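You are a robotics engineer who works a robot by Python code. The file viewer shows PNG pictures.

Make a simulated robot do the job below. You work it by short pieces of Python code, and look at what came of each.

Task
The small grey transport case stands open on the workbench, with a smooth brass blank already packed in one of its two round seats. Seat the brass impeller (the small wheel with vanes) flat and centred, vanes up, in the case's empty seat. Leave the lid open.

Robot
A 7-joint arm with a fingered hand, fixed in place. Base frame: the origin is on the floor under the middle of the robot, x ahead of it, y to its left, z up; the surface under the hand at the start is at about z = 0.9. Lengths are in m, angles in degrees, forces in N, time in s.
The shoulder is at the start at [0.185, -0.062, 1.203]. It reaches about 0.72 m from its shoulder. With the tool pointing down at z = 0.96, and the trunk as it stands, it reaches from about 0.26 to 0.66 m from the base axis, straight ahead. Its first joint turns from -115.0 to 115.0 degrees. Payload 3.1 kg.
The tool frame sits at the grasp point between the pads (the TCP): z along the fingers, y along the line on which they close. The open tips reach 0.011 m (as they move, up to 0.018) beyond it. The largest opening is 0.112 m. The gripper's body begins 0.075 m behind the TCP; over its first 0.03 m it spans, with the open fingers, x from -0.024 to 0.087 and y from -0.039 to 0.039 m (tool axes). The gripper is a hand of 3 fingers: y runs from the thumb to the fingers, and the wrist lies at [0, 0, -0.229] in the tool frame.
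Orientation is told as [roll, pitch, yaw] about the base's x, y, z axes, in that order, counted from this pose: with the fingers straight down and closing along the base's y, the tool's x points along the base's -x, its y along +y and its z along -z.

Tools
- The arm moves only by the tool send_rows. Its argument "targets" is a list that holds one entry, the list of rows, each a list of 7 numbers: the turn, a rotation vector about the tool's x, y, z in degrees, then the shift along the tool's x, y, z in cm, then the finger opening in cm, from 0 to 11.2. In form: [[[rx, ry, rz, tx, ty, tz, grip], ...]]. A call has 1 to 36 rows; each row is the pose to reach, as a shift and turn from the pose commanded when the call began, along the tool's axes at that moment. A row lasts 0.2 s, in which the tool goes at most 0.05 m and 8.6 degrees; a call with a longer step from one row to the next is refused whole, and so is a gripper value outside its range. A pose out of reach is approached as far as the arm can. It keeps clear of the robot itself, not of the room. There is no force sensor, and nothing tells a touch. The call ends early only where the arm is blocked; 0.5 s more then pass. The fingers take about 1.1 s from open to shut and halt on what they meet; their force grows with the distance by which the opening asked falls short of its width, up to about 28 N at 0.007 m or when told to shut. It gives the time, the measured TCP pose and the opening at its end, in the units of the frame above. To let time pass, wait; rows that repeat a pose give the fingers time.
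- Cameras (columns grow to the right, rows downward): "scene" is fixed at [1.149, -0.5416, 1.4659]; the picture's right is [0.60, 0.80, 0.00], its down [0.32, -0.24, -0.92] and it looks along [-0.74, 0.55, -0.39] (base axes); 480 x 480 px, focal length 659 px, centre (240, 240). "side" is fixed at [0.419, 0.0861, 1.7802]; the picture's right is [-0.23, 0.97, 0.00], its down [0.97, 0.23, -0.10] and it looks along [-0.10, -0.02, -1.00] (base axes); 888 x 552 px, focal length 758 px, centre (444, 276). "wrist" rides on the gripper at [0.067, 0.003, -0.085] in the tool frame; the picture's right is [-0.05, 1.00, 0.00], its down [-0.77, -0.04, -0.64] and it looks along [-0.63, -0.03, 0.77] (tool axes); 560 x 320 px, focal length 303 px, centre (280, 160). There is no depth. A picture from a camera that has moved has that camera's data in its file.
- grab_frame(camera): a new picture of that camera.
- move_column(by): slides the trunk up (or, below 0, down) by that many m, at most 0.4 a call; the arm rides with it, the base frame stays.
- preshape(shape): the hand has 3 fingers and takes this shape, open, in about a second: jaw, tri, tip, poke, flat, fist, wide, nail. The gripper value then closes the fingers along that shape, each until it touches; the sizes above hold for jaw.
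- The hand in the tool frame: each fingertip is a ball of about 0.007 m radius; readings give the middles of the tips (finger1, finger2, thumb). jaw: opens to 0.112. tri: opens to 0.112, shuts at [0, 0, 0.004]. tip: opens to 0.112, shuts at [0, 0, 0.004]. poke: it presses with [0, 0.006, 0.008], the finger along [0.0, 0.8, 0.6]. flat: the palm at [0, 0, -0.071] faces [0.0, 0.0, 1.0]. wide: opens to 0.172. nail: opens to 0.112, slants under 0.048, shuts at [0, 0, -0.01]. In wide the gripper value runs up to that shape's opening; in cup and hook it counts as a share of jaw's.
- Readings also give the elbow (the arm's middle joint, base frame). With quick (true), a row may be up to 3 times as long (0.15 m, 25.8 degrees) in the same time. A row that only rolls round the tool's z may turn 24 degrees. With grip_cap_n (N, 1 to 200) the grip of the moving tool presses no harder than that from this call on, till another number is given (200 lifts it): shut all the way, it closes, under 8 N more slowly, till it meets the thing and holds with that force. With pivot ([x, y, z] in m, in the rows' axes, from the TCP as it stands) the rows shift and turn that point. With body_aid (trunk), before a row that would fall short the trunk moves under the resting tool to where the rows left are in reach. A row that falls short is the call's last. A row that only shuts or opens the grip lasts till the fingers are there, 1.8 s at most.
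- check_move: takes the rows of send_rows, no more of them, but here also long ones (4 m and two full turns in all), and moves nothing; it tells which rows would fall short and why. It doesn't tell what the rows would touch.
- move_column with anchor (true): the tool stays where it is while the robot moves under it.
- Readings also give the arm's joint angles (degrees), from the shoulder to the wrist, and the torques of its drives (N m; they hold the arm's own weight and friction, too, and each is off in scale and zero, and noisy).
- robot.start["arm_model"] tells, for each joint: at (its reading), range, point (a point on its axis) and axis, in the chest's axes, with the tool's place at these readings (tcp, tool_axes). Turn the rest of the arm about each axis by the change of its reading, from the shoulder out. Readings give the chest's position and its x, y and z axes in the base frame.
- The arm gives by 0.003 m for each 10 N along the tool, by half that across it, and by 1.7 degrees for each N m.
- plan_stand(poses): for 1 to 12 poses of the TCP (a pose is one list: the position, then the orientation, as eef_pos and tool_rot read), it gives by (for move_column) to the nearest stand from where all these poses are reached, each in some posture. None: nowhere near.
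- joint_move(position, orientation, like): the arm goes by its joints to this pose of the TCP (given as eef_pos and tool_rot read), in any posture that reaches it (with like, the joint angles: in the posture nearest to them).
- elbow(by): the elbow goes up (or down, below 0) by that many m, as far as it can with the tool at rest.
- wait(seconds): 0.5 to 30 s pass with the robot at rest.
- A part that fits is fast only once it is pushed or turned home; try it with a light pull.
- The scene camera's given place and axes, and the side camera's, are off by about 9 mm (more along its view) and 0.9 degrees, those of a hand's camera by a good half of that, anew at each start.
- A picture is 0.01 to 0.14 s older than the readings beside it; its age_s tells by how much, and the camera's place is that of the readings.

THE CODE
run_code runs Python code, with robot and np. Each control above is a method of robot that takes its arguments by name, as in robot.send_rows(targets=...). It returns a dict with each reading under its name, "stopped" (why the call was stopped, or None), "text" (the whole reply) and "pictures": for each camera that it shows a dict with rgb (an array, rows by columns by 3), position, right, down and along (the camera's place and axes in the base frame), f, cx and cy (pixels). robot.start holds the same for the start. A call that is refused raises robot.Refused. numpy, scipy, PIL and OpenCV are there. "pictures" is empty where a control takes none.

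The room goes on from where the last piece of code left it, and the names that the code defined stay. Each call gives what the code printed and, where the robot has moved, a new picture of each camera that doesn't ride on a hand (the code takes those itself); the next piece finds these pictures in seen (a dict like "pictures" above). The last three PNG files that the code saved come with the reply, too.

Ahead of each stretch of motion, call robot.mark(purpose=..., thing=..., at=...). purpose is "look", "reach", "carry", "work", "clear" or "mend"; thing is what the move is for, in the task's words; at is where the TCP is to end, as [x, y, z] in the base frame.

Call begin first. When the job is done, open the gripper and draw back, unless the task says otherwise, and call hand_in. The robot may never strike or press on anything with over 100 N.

Request:
begin()

```text
The code runs in /workdir/runs/start0.
time: 0.0
eef_pos: [0.4109, 0.1005, 1.1989]
tool_rot: [-0.1, 0.0, -0.1]
opening: 0.1122
shape: jaw
fingertips: [[0.0095, 0.0615, 0.0046], [-0.0108, 0.0624, 0.005], [-0.0003, -0.0632, 0.0036]]
joint angles: [26.4, -62.3, 3.5, 101.7, 0.0, 74.7, -54.1]
joint torques: [-0.11, -0.16, -4.38, -2.89, 0.08, -0.01, 0.09]
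elbow: [0.2244, -0.0341, 1.4547]
trunk travel left (down, up): [-0.8, 0.19]
chest position: [0.0022, 0.0006, 1.2231]
chest axes: [[1.0, 0.0002, -0.0011], [-0.0002, 1.0, -0.0009], [0.0011, 0.0009, 1.0]]
at 0 s; pictures: scene, side
```

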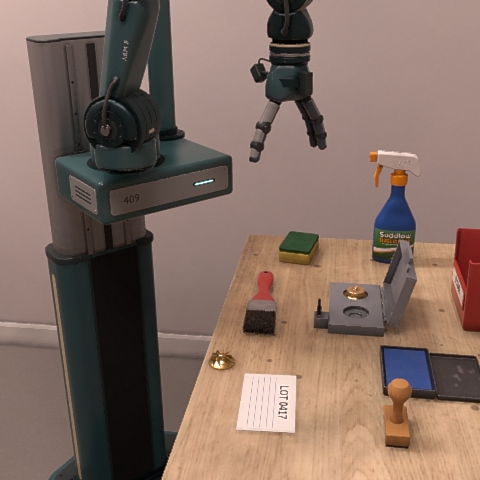

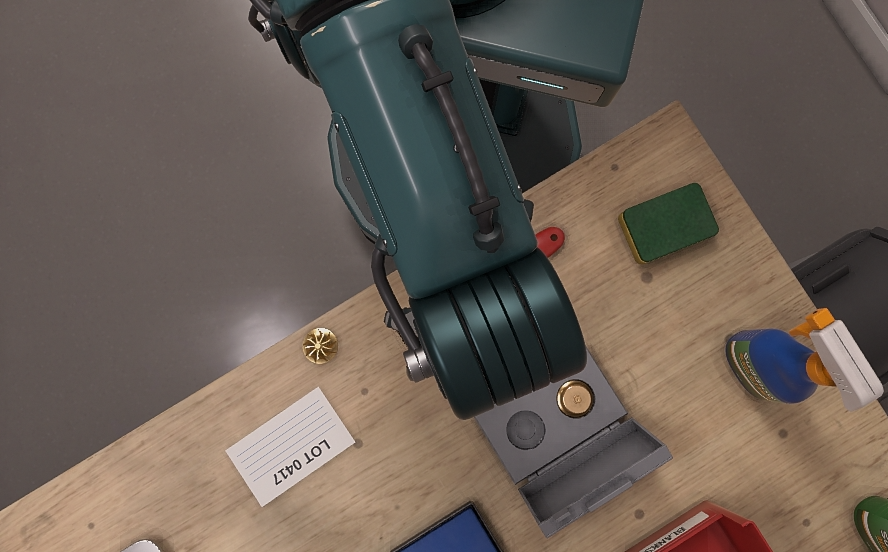

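```python
from PIL import Image
import cv2
print(robot.start.keys())
print(robot.start['arm_model'])
def save(p,name,box=None,s=1):
    im=Image.fromarray(p['rgb'])
    if box: im=im.crop(box)
    im=im.resize((int(im.width*s),int(im.height*s)),Image.BICUBIC)
    im.save(name)
P0=robot.start['pictures']
for k,p in P0.items(): print(k,{a:b for a,b in p.items() if a!='rgb'})
w0=robot.grab_frame(camera='wrist')
print(w0.keys()); w0=w0['pictures']['wrist']
print({a:b for a,b in w0.items() if a!='rgb'})
save(w0,'w.png',s=2)
save(P0['scene'],'a.png',(190,230,430,400),5)
save(P0['side'],'b.png',(280,300,700,552),3)
```

```text
dict_keys(['stopped', 'text', 'time', 'eef_pos', 'tool_rot', 'opening', 'shape', 'fingertips', 'joint angles', 'joint torques', 'elbow', 'trunk travel left (down, up)', 'chest position', 'chest axes', 'pictures', 'arm_model'])
{'at': [26.37, -62.28, 3.53, 101.71, -0.03, 74.74, -54.05], 'range': [[-112.0, 112.0], [-135.0, 135.0], [-18.0, 155.0], [2.0, 147.0], [-164.0, 164.0], [-115.0, 115.0], [-172.0, 172.0]], 'point': [[0.0587, -0.001, -0.0998], [0.1841, -0.0633, -0.0197], [0.1841, -0.0633, 0.0003], [0.2226, -0.0354, 0.2333], [0.2865, 0.0109, 0.2466], [0.4072, 0.0983, 0.2062], [0.4074, 0.0983, 0.1362]], 'axis': [[0.0011, 0.0009, -1.0], [0.0011, 0.0009, -1.0], [-0.5865, 0.81, 0.0001], [-0.5865, 0.81, 0.0001], [0.7818, 0.5661, -0.2615], [-0.5866, 0.8099, -0.0004], [0.0017, 0.0007, -1.0]], 'slides': [False, False, False, False, False, False, False], 'tcp': [0.4076, 0.0985, -0.0226], 'tool_axes': [[-1.0, 0.0006, -0.0017], [0.0006, 1.0, 0.0007], [0.0017, 0.0007, -1.0]]}
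scene {'position': array([ 1.149 , -0.5416,  1.4659]), 'right': array([0.5989, 0.8008, 0.    ]), 'down': array([ 0.3154, -0.2358, -0.9192]), 'along': array([-0.7361,  0.5505, -0.3938]), 'f': 659.4, 'cx': 240.0, 'cy': 240.0, 'age_s': 0.062}
wrist {'position': array([0.3427, 0.105 , 1.2834]), 'right': array([ 0.049 ,  0.9988, -0.001 ]), 'down': array([ 0.7708, -0.0372,  0.636 ]), 'along': array([ 0.6352, -0.0319, -0.7716]), 'f': 303.0, 'cx': 280.0, 'cy': 160.0, 'age_s': 0.023}
side {'position': array([0.419 , 0.0861, 1.7802]), 'right': array([-0.2327,  0.9725,  0.    ]), 'down': array([ 0.9678,  0.2316, -0.099 ]), 'along': array([-0.0963, -0.0231, -0.9951]), 'f': 758.3, 'cx': 444.0, 'cy': 276.0, 'age_s': 0.049}
dict_keys(['stopped', 'text', 'taken', 'pictures'])
{'position': array([0.3427, 0.105 , 1.2834]), 'right': array([ 0.049 ,  0.9988, -0.001 ]), 'down': array([ 0.7708, -0.0372,  0.636 ]), 'along': array([ 0.6352, -0.0319, -0.7716]), 'f': 303.0, 'cx': 280.0, 'cy': 160.0, 'age_s': 0.023}
at 0 s; pictures: w.png, a.png, b.png
```

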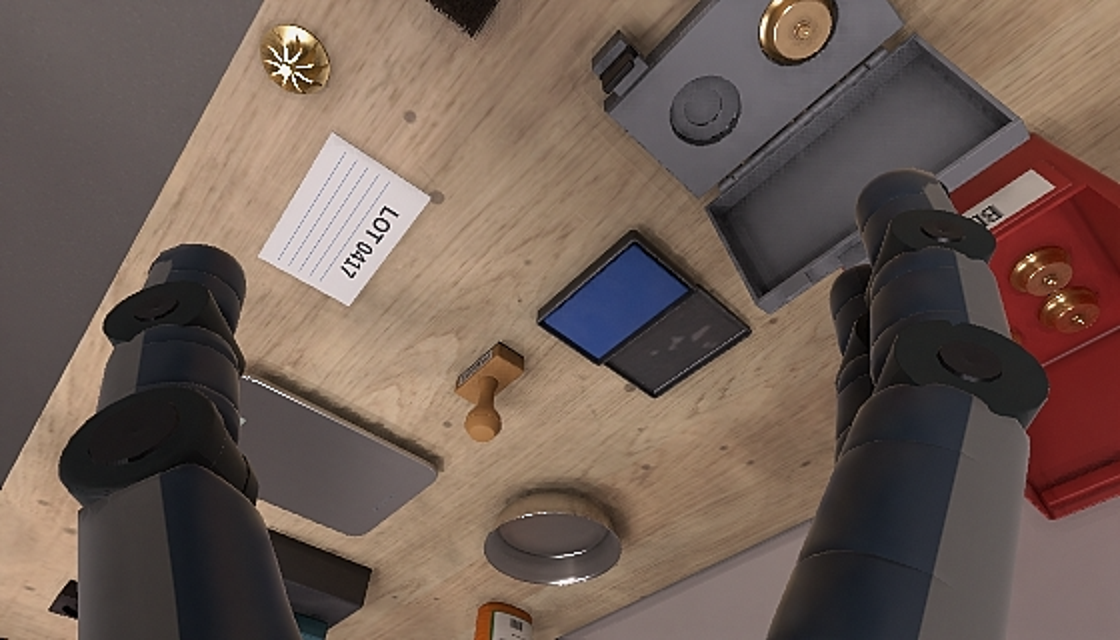

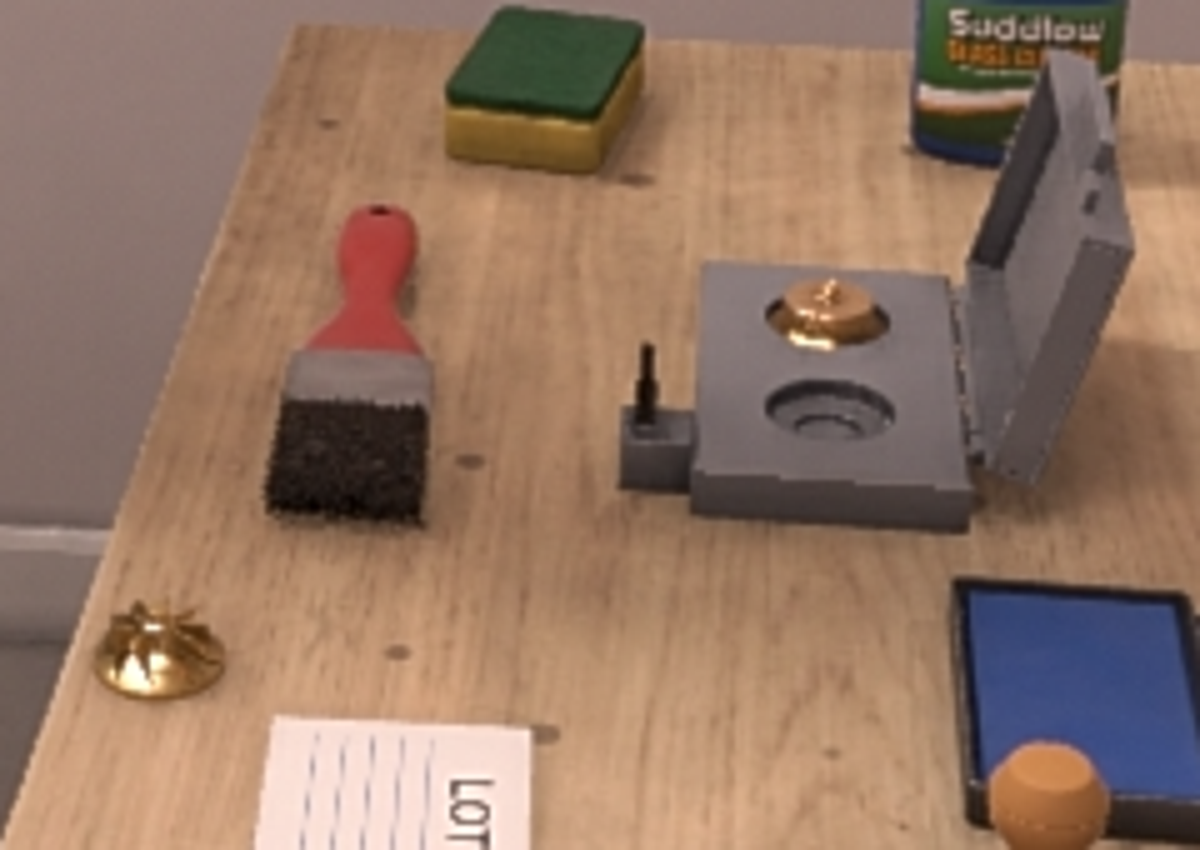

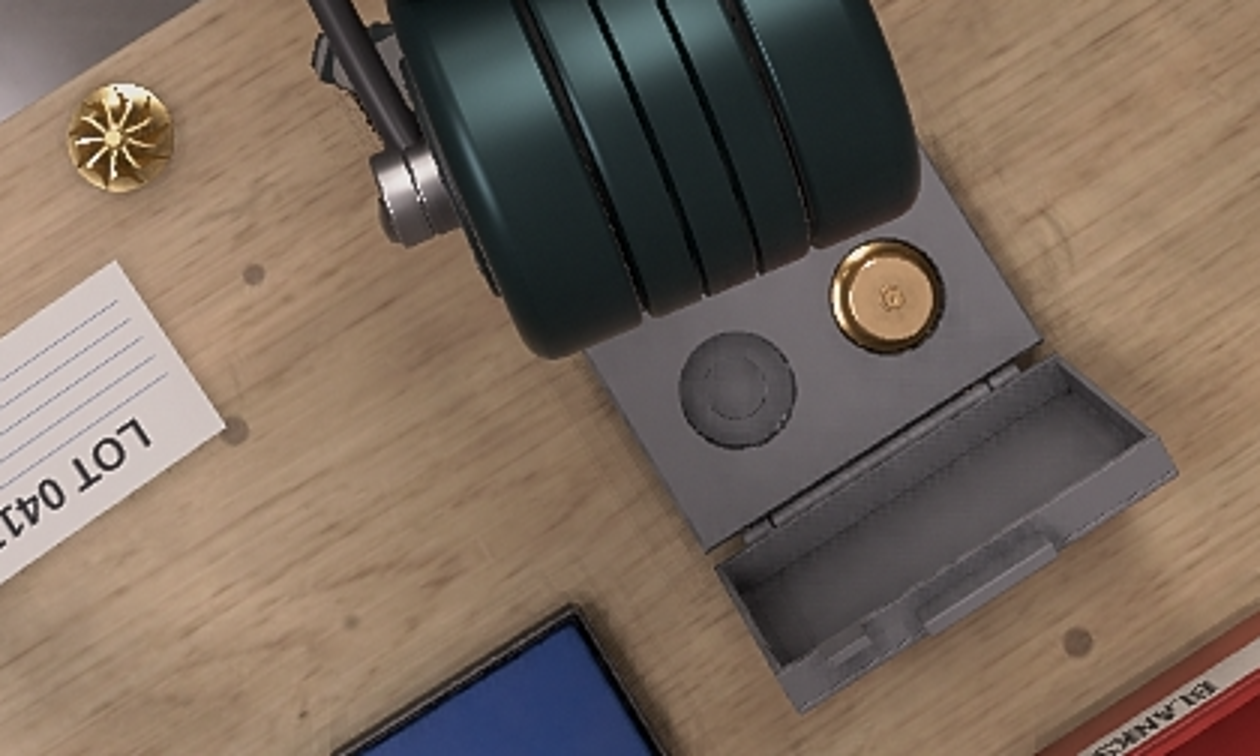

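```python
def crop(p,box,s):
    return Image.fromarray(p['rgb']).crop(box).resize((int((box[2]-box[0])*s),int((box[3]-box[1])*s)),Image.LANCZOS)
def tile(ims,name):
    W=sum(i.width for i in ims);H=max(i.height for i in ims)
    o=Image.new('RGB',(W,H));x=0
    for i in ims:o.paste(i,(x,0));x+=i.width
    o.save(name)
tile([crop(P0['scene'],(202,340,242,380),14),crop(P0['side'],(295,320,345,370),12),crop(w0,(123,5,173,55),12)],'a.png')
tile([crop(P0['scene'],(305,275,395,340),14)],'b.png')
tile([crop(w0,(290,0,470,110),8)],'c.png')
```

```text
at 0 s; pictures: a.png, b.png, c.png
```

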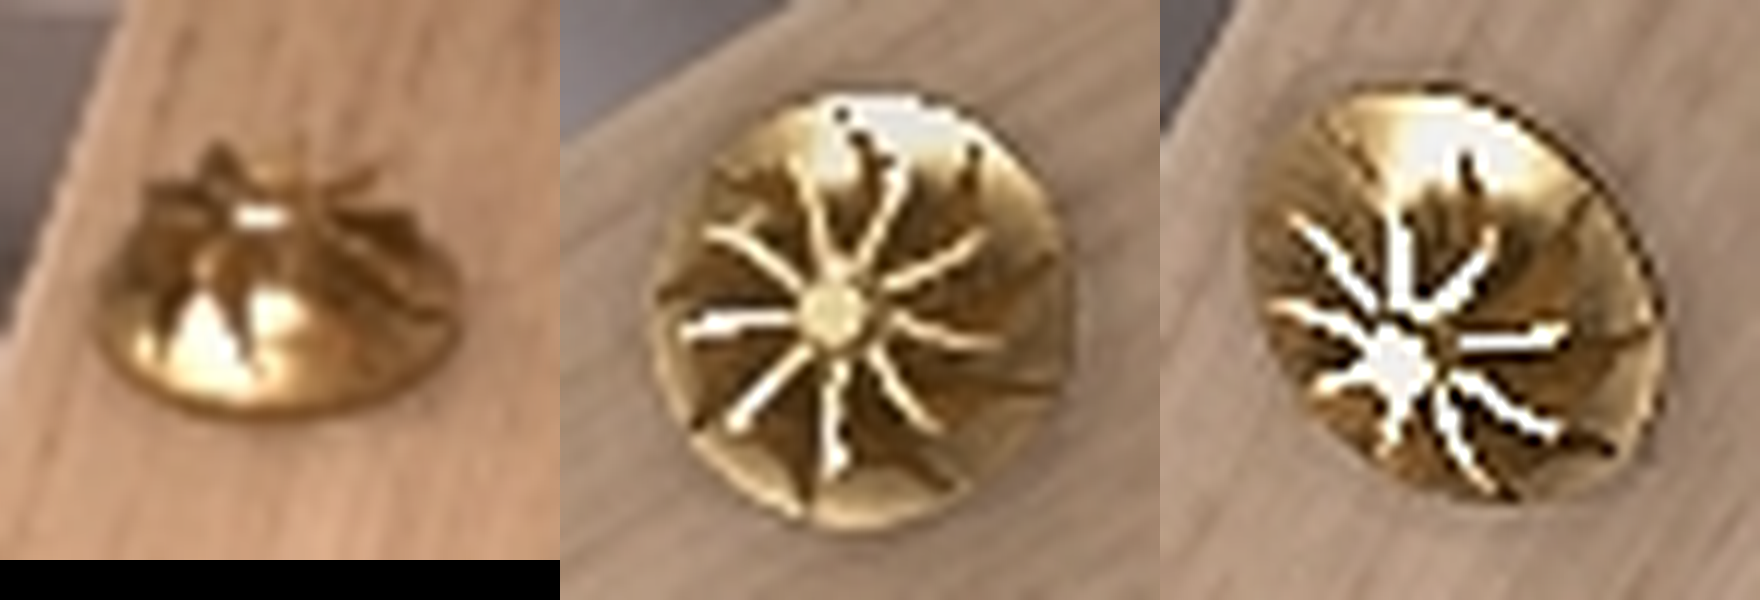

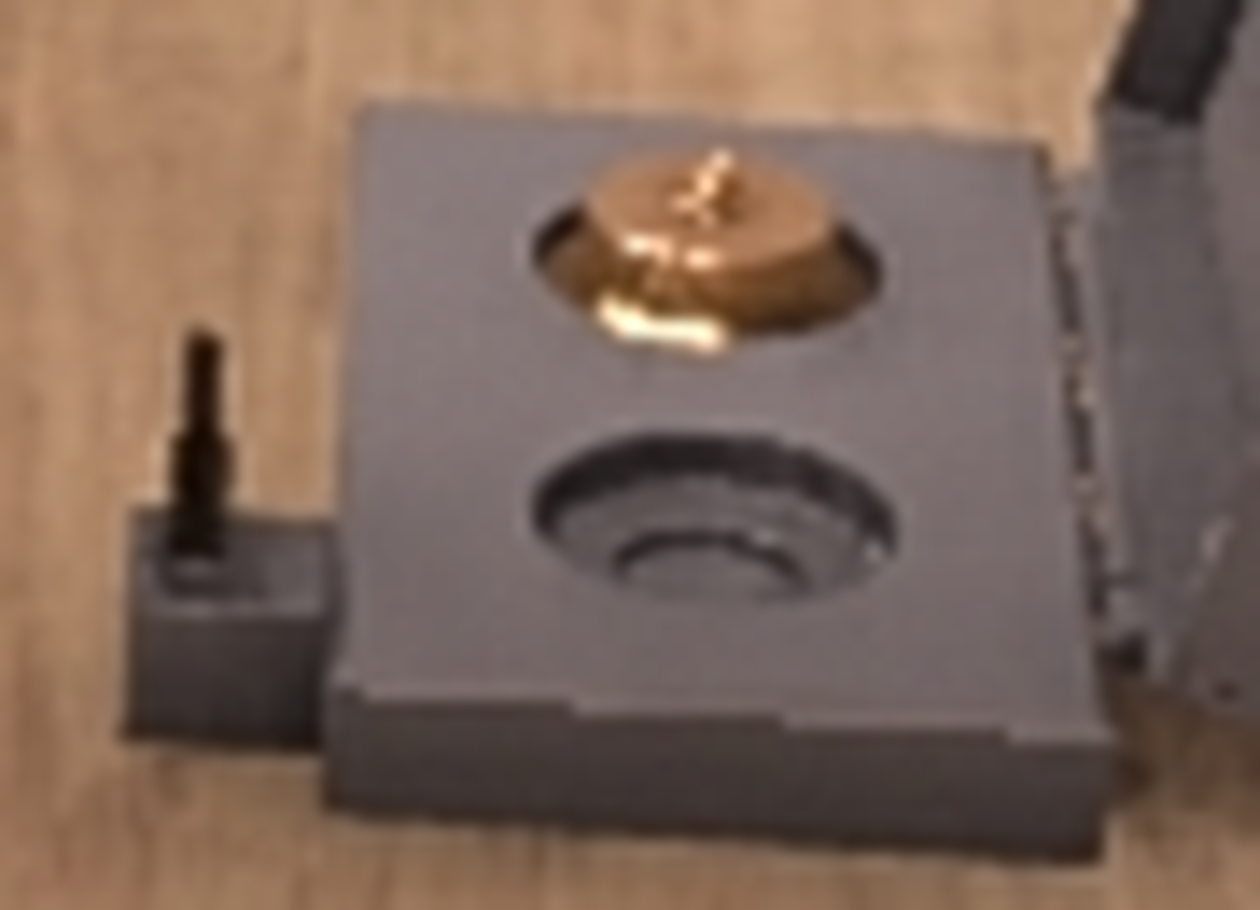

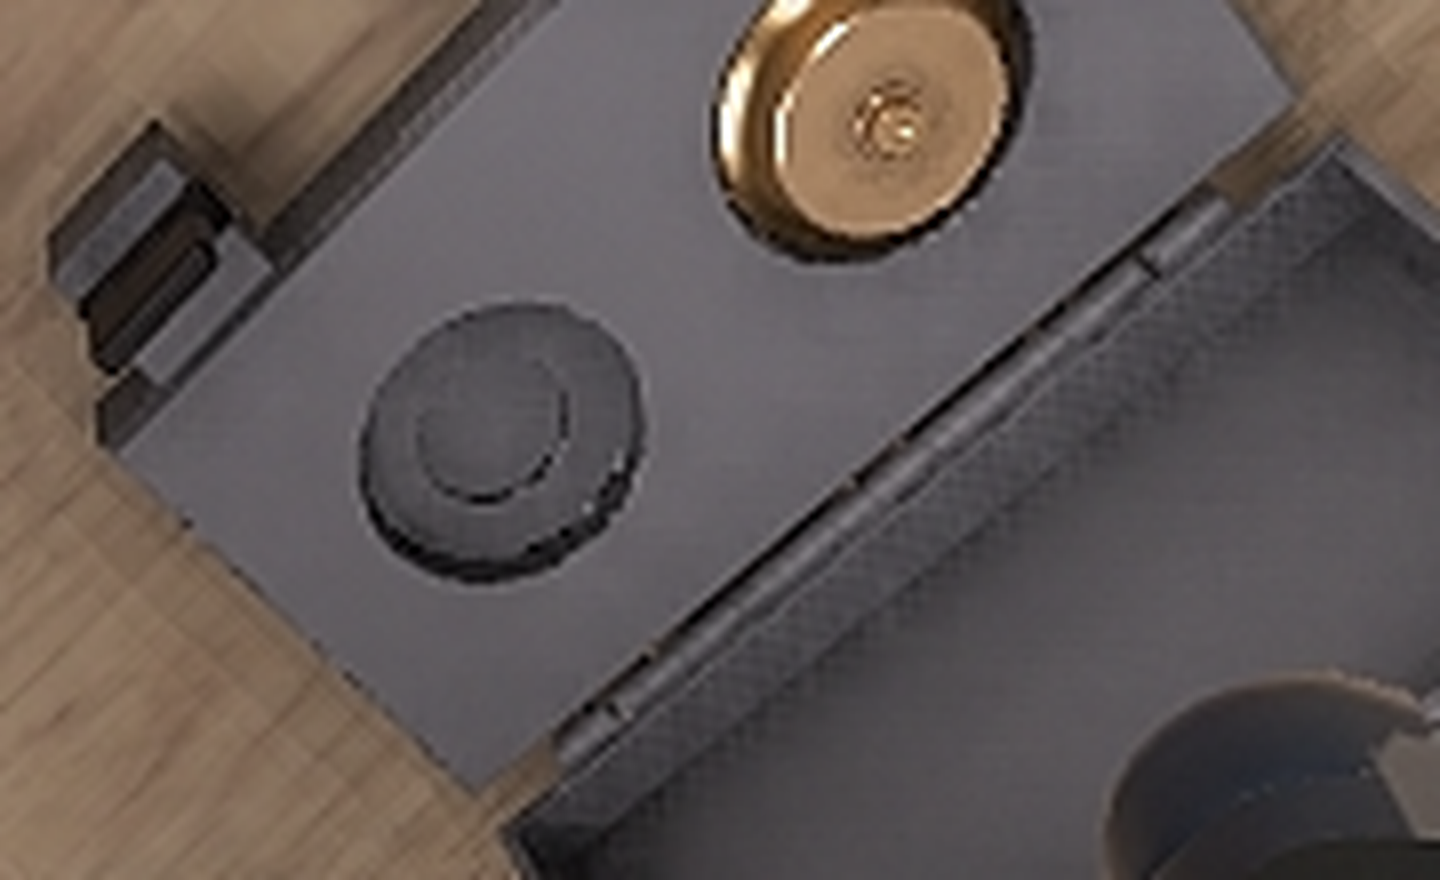

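```python
crop(P0['scene'],(200,310,420,450),7).save('a.png')
crop(P0['side'],(210,320,540,552),5).save('b.png')
crop(w0,(110,0,390,210),6).save('c.png')
```

```text
at 0 s; pictures: a.png, b.png, c.png
```

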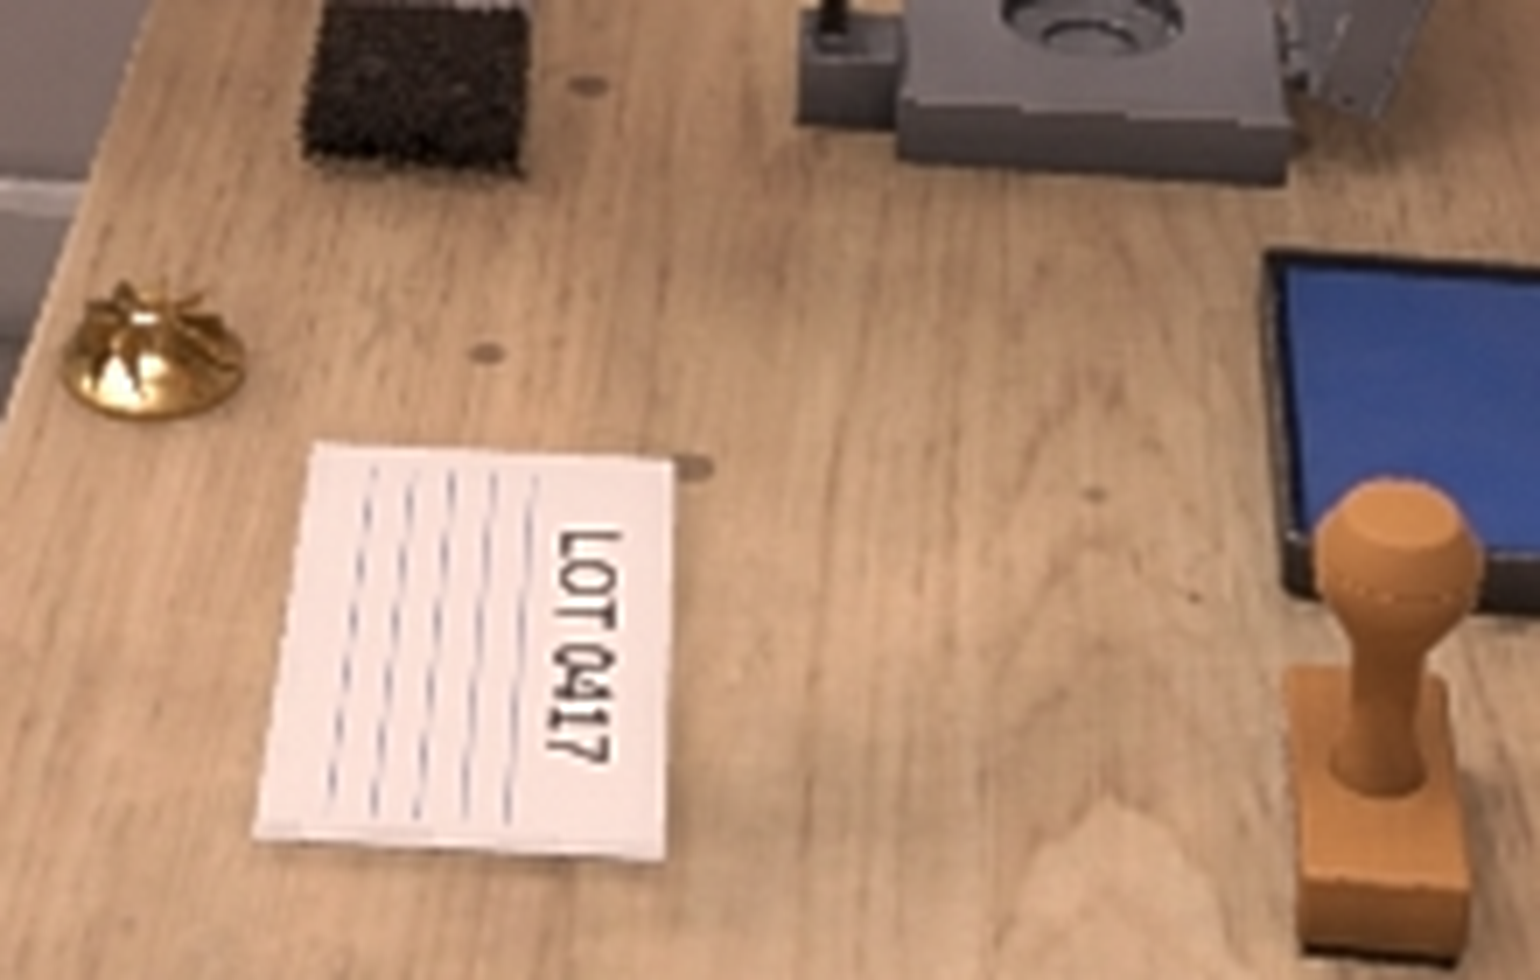

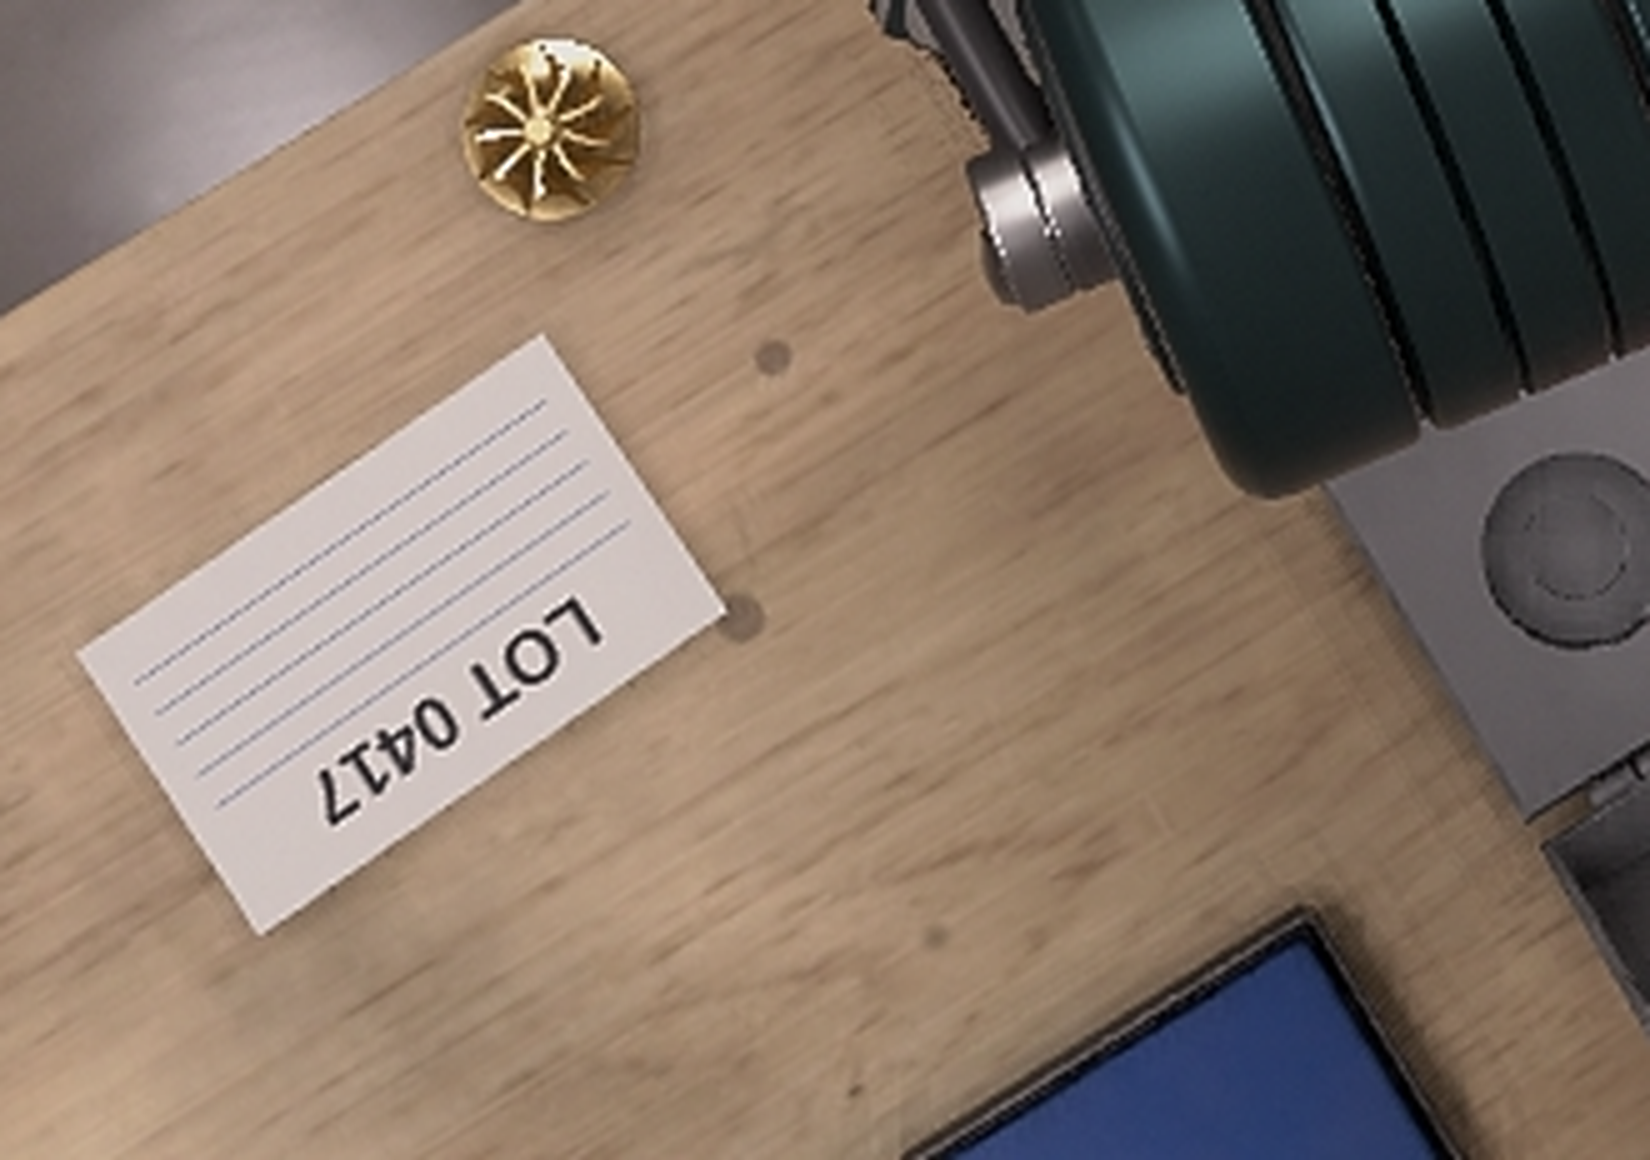

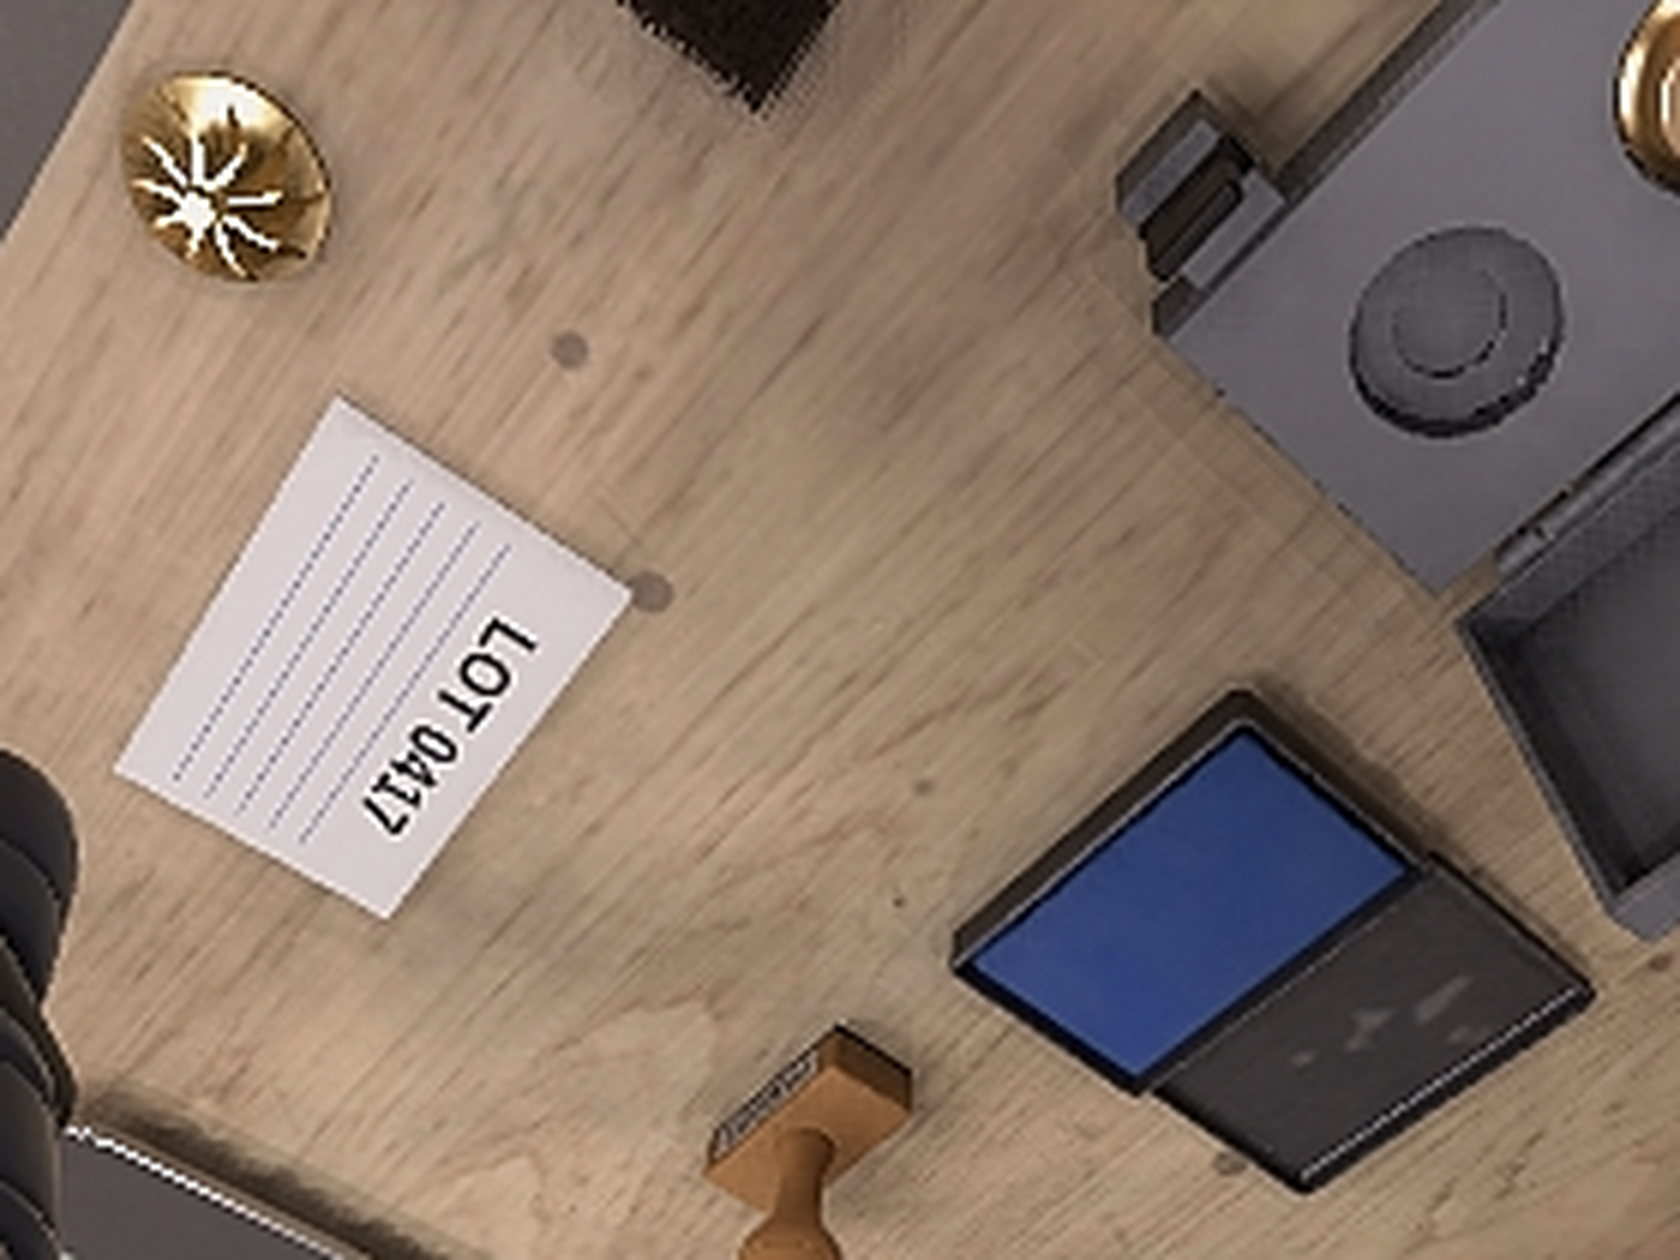

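```python
from scipy.spatial.transform import Rotation as Rot
from scipy.optimize import least_squares
def A(o,s): return lambda x,y:(o[0]+x/s,o[1]+y/s)
sc=A((200,310),7); sd=A((210,320),5); wr=A((110,0),6)
sc2=A((305,275),14); wr2=A((290,0),8); sd2=A((280,300),3); sc3=A((190,230),5)
obs={ # name: {view:(u,v)}
'c1':{'scene':sc(314,441),'side':sd(543,333),'w0':wr(336,395)},
'c2':{'scene':sc(676,461),'side':sd(727,611),'w0':wr(634,595)},
'c3':{'scene':sc(664,861),'side':sd(260,937),'w0':wr(387,919)},
'c4':{'scene':sc(252,836),'side':sd(76,654),'w0':wr(113,770)},
'k1':{'scene':sc(486,353),'side':sd(773,358),'w0':wr(569,350)},
'k2':{'scene':sc(691,467),'side':sd(741,619),'w0':wr(650,592)},
'k3':{'scene':sc(1095,493),'side':sd(936,937),'w0':wr(923,787)},
'k4':{'scene':sc(1194,597),'side':sd(856,1089),'w0':wr(898,902)},
'k5':{'scene':sc3(635,180),'side':(646.7,278)},
'k6':{'scene':sc3(328,123),'side':(614.5,167.5)},
'tc':{'scene':sc3(297,24),'side':(677,100.5)},
'caseA':{'scene':sc2(1110,738),'side':sd(1527,820),'w0':wr2(478,797)},
'caseB':{'scene':sc2(1045,145),'side':sd2(1043,340),'w0':wr2(1297,100)},
'caseC':{'scene':sc2(332,690),'w0':wr2(117,457)},
'seat':{'scene':sc2(716,517),'side':sd2(737.5,390),'w0':wr2(503,443)},
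'seat_in':{'scene':sc2(712,577),'side':sd2(736,387),'w0':wr2(492,424)},
'blanktop':{'scene':sc2(710,208),'side':sd2(891,298),'w0':wr2(893,121)},
'imptop':{'scene':(202+272/14,340+165/14),'side':(295+(832-560)/12,320+313/12),'w0':(123+(1398-1160)/12,5+368/12)},
'impbase':{'scene':(202+281/14,340+315/14),'side':(295+(862-560)/12,320+310/12),'w0':(123+(1455-1160)/12,5+293/12)},
'ink':{'scene':sc(1283,266),'side':sd(1300,935),'w0':wr(1243,735)},
}
flat=['c1','c2','c3','c4','k1','k2','k3','k4','k5','k6','tc']
views={'scene':P0['scene'],'side':P0['side'],'w0':w0}
def Rcam(p): return np.array([p['right'],p['down'],p['along']]).T
def camfix(p,d):
    R=Rcam(p); u,_,vt=np.linalg.svd(R); R=u@vt
    return np.array(p['position'])+R@d[:3], R@Rot.from_rotvec(d[3:6]).as_matrix()
def proj(p,d,X):
    c,R=camfix(p,d); q=(np.asarray(X)-c)@R
    return np.stack([p['cx']+p['f']*q[...,0]/q[...,2],p['cy']+p['f']*q[...,1]/q[...,2]],-1)
def ray(p,d,uv):
    c,R=camfix(p,d); v=R@np.array([(uv[0]-p['cx'])/p['f'],(uv[1]-p['cy'])/p['f'],1]); return c,v/np.linalg.norm(v)
def onz(p,d,uv,z):
    c,v=ray(p,d,uv); return c+v*(z-c[2])/v[2]
def kind(v): return v if v in('scene','side') else ('scene' if v.startswith('scene') else 'side' if v.startswith('side') else 'wrist')
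def BA(obs,fixed=[],verbose=True):
    names=list(obs)
    x0=[np.zeros(18),[0.9]]
    for n in names:
        v=list(obs[n])[-1]; x0.append(onz(views[v],np.zeros(6),obs[n][v],0.9))
    x0=np.concatenate(x0)
    def un(x): return {'scene':x[:6],'side':x[6:12],'wrist':x[12:18]},x[18],dict(zip(names,x[19:].reshape(-1,3)))
    def res(x):
        D,z,X=un(x); r=[]
        for k in D:
            s=0.55 if k=='wrist' else 1
            r+=list(D[k][:3]/(s*np.array([.005,.005,.008])))+list(D[k][3:]/(s*np.radians(.55)))
        r.append((z-.9)/.02)
        for n in names:
            for v,uv in obs[n].items(): r+=list((proj(views[v],D[kind(v)],X[n])-uv)/0.5)
            if n in flat: r.append((X[n][2]-z)/0.0004)
        for v,Xf,uv,s in fixed: r+=list((proj(views[v],D[kind(v)],Xf)-uv)/s)
        return np.array(r)
    s=least_squares(res,x0,loss='soft_l1',f_scale=2)
    D,z,X=un(s.x)
    cov=np.linalg.inv(s.jac.T@s.jac); sg=np.sqrt(np.diag(cov))
    if verbose:
        print('cost',s.cost,'z',z,sg[18])
        for k in D: print(k,np.round(D[k][:3]*1000,1),np.round(np.degrees(D[k][3:]),2))
        for i,n in enumerate(names): print(n,np.round(X[n],4),np.round(sg[19+3*i:22+3*i]*1000,1),{v:np.round(proj(views[v],D[kind(v)],X[n])-uv,1).tolist() for v,uv in obs[n].items()})
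    return D,z,X
D,zt,X=BA(obs)
def Rtool(rpy): return Rot.from_euler('xyz',rpy,degrees=True).as_matrix()@np.diag([-1,1,-1.])
st=robot.start
R0=Rtool(st['tool_rot']); p0=np.array(st['eef_pos'])
tips=p0+np.array(st['fingertips'])@R0.T
print(proj(P0['scene'],D['scene'],tips),proj(w0,D['wrist'],tips))
crop(P0['scene'],(235,90,345,175),12).save('a.png')
```

```text
cost 15.31473260979671 z 0.9004618393505458 0.004374757576848238
scene [-2.   4.1  1.4] [ 0.26 -0.24 -0.03]
side [-2.2 -0.1  3. ] [-0.06 -0.21  0.07]
wrist [ 1.4  0.9 -3.1] [-0.2   0.19  0.04]
c1 [ 0.4932 -0.0497  0.9007] [3.3 3.  4.4] {'scene': [-0.0, 0.4], 'side': [-0.0, -0.0], 'w0': [0.2, -0.2]}
c2 [0.5443 0.0066 0.9007] [3.4 3.  4.4] {'scene': [-0.1, 0.5], 'side': [-0.0, 0.1], 'w0': [0.2, -0.4]}
c3 [ 0.6387 -0.0784  0.9006] [3.6 3.1 4.4] {'scene': [0.1, 0.3], 'side': [0.1, -0.2], 'w0': [0.0, 0.1]}
c4 [ 0.5878 -0.135   0.9006] [3.5 3.2 4.4] {'scene': [0.1, 0.3], 'side': [0.2, -0.1], 'w0': [-0.2, 0.1]}
k1 [0.4864 0.0028 0.9002] [3.3 3.  4.4] {'scene': [0.1, -0.6], 'side': [-0.1, -0.1], 'w0': [-0.0, 0.3]}
k2 [0.5452 0.01   0.9002] [3.4 3.  4.4] {'scene': [-0.1, -0.6], 'side': [-0.1, -0.1], 'w0': [0.0, 0.4]}
k3 [0.6034 0.07   0.9004] [3.5 3.  4.4] {'scene': [-0.1, -0.1], 'side': [-0.0, -0.0], 'w0': [0.1, 0.3]}
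k4 [0.6401 0.0604 0.9003] [3.6 3.  4.4] {'scene': [-0.1, -0.2], 'side': [-0.1, 0.1], 'w0': [0.1, 0.2]}
k5 [0.2835 0.2897 0.9006] [4.  4.  4.4] {'scene': [0.6, 0.4], 'side': [-0.1, -0.3]}
k6 [0.1646 0.226  0.9005] [4.5 3.9 4.4] {'scene': [0.2, 0.1], 'side': [-0.1, -0.1]}
tc [0.0685 0.2813 0.9004] [5.2 4.3 4.4] {'scene': [-0.4, -0.4], 'side': [0.1, 0.2]}
caseA [0.545  0.1919 0.918 ] [3.5 3.3 4.4] {'scene': [-0.1, -0.1], 'side': [0.1, 0.3], 'w0': [-0.2, -0.2]}
caseB [0.4402 0.2958 0.9199] [3.5 3.8 4.5] {'scene': [0.0, 0.1], 'side': [-0.2, 0.0], 'w0': [0.2, -0.0]}
caseC [0.4836 0.1302 0.9173] [3.4 3.1 4.4] {'scene': [1.0, -0.2], 'w0': [-0.5, -0.3]}
seat [0.4842 0.1898 0.9199] [3.4 3.3 4.4] {'scene': [-0.3, 0.2], 'side': [0.1, -0.2], 'w0': [0.1, 0.3]}
seat_in [0.4841 0.1898 0.9117] [3.4 3.3 4.4] {'scene': [-0.3, 0.1], 'side': [-0.1, -0.0], 'w0': [0.3, 0.2]}
blanktop [0.438  0.2363 0.9284] [3.4 3.5 4.4] {'scene': [0.1, -0.1], 'side': [0.1, -0.0], 'w0': [-0.1, -0.1]}
imptop [ 0.4483 -0.0593  0.9189] [3.3 3.  4.3] {'scene': [0.4, -0.1], 'side': [-0.2, 0.2], 'w0': [-0.1, -0.4]}
impbase [ 0.4476 -0.0596  0.8995] [3.3 3.1 4.4] {'scene': [-0.4, -0.0], 'side': [0.1, -0.1], 'w0': [0.2, 0.2]}
ink [0.5816 0.1491 0.9145] [3.5 3.1 4.4] {'scene': [-0.3, -0.1], 'side': [0.2, 0.4], 'w0': [-0.3, -0.2]}
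[[317.233356   144.43380149]
 [326.50903802 147.26763224]
 [258.9079459  158.00816174]] [[443.78636287 118.17139796]
 [430.42201012 161.13469392]
 [108.38857429 154.75537078]]
at 0 s; pictures: a.png
```

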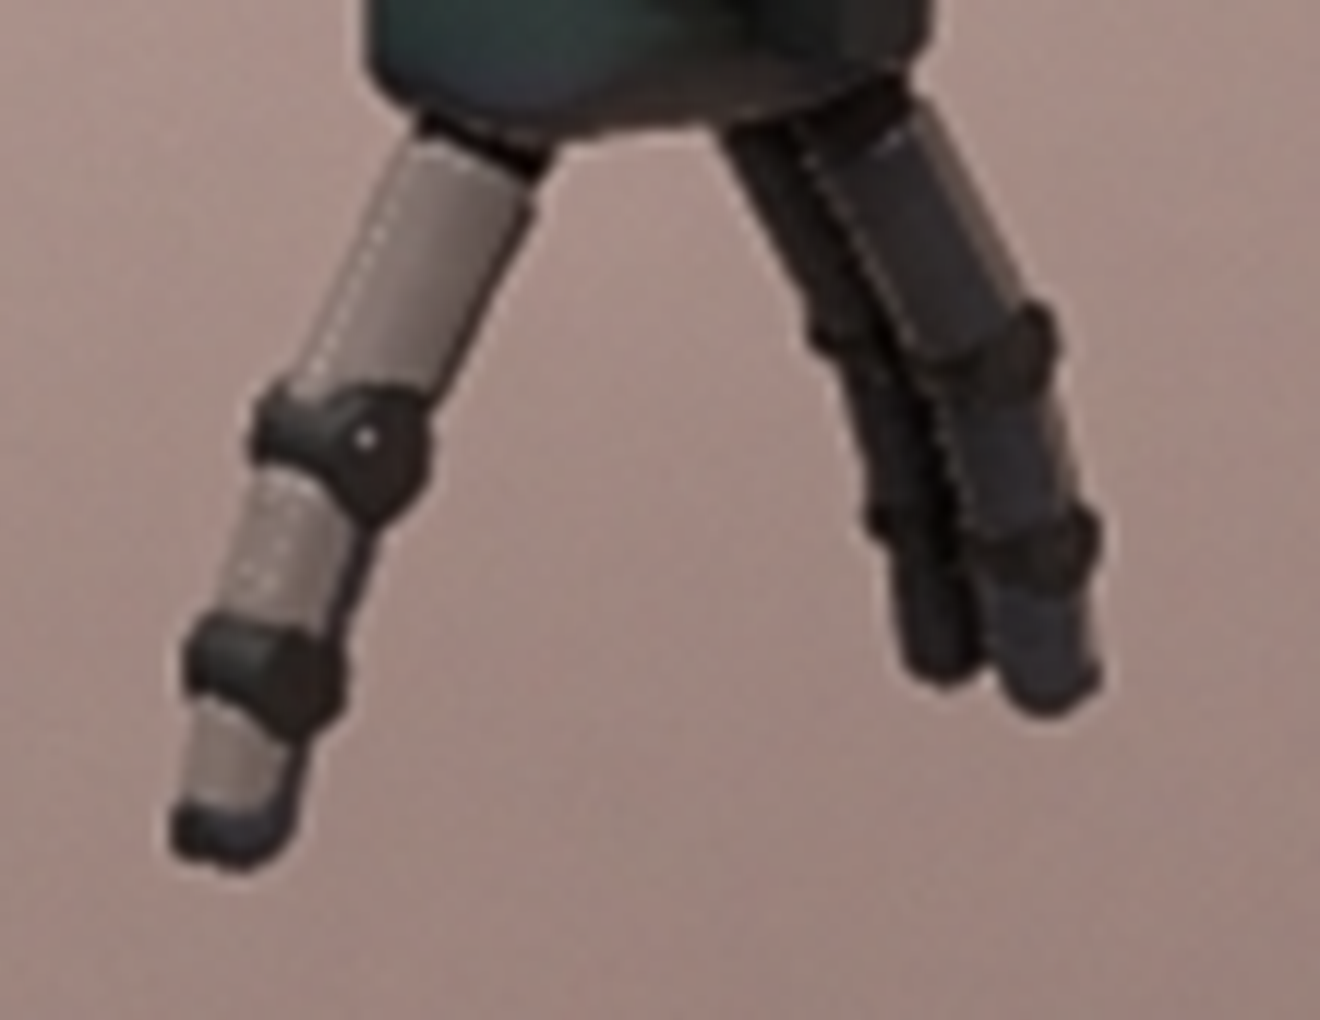

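```python
tile([crop(w0,(45,105,145,205),8),crop(w0,(405,70,505,190),8)],'a.png')
```

```text
at 0 s; pictures: a.png
```

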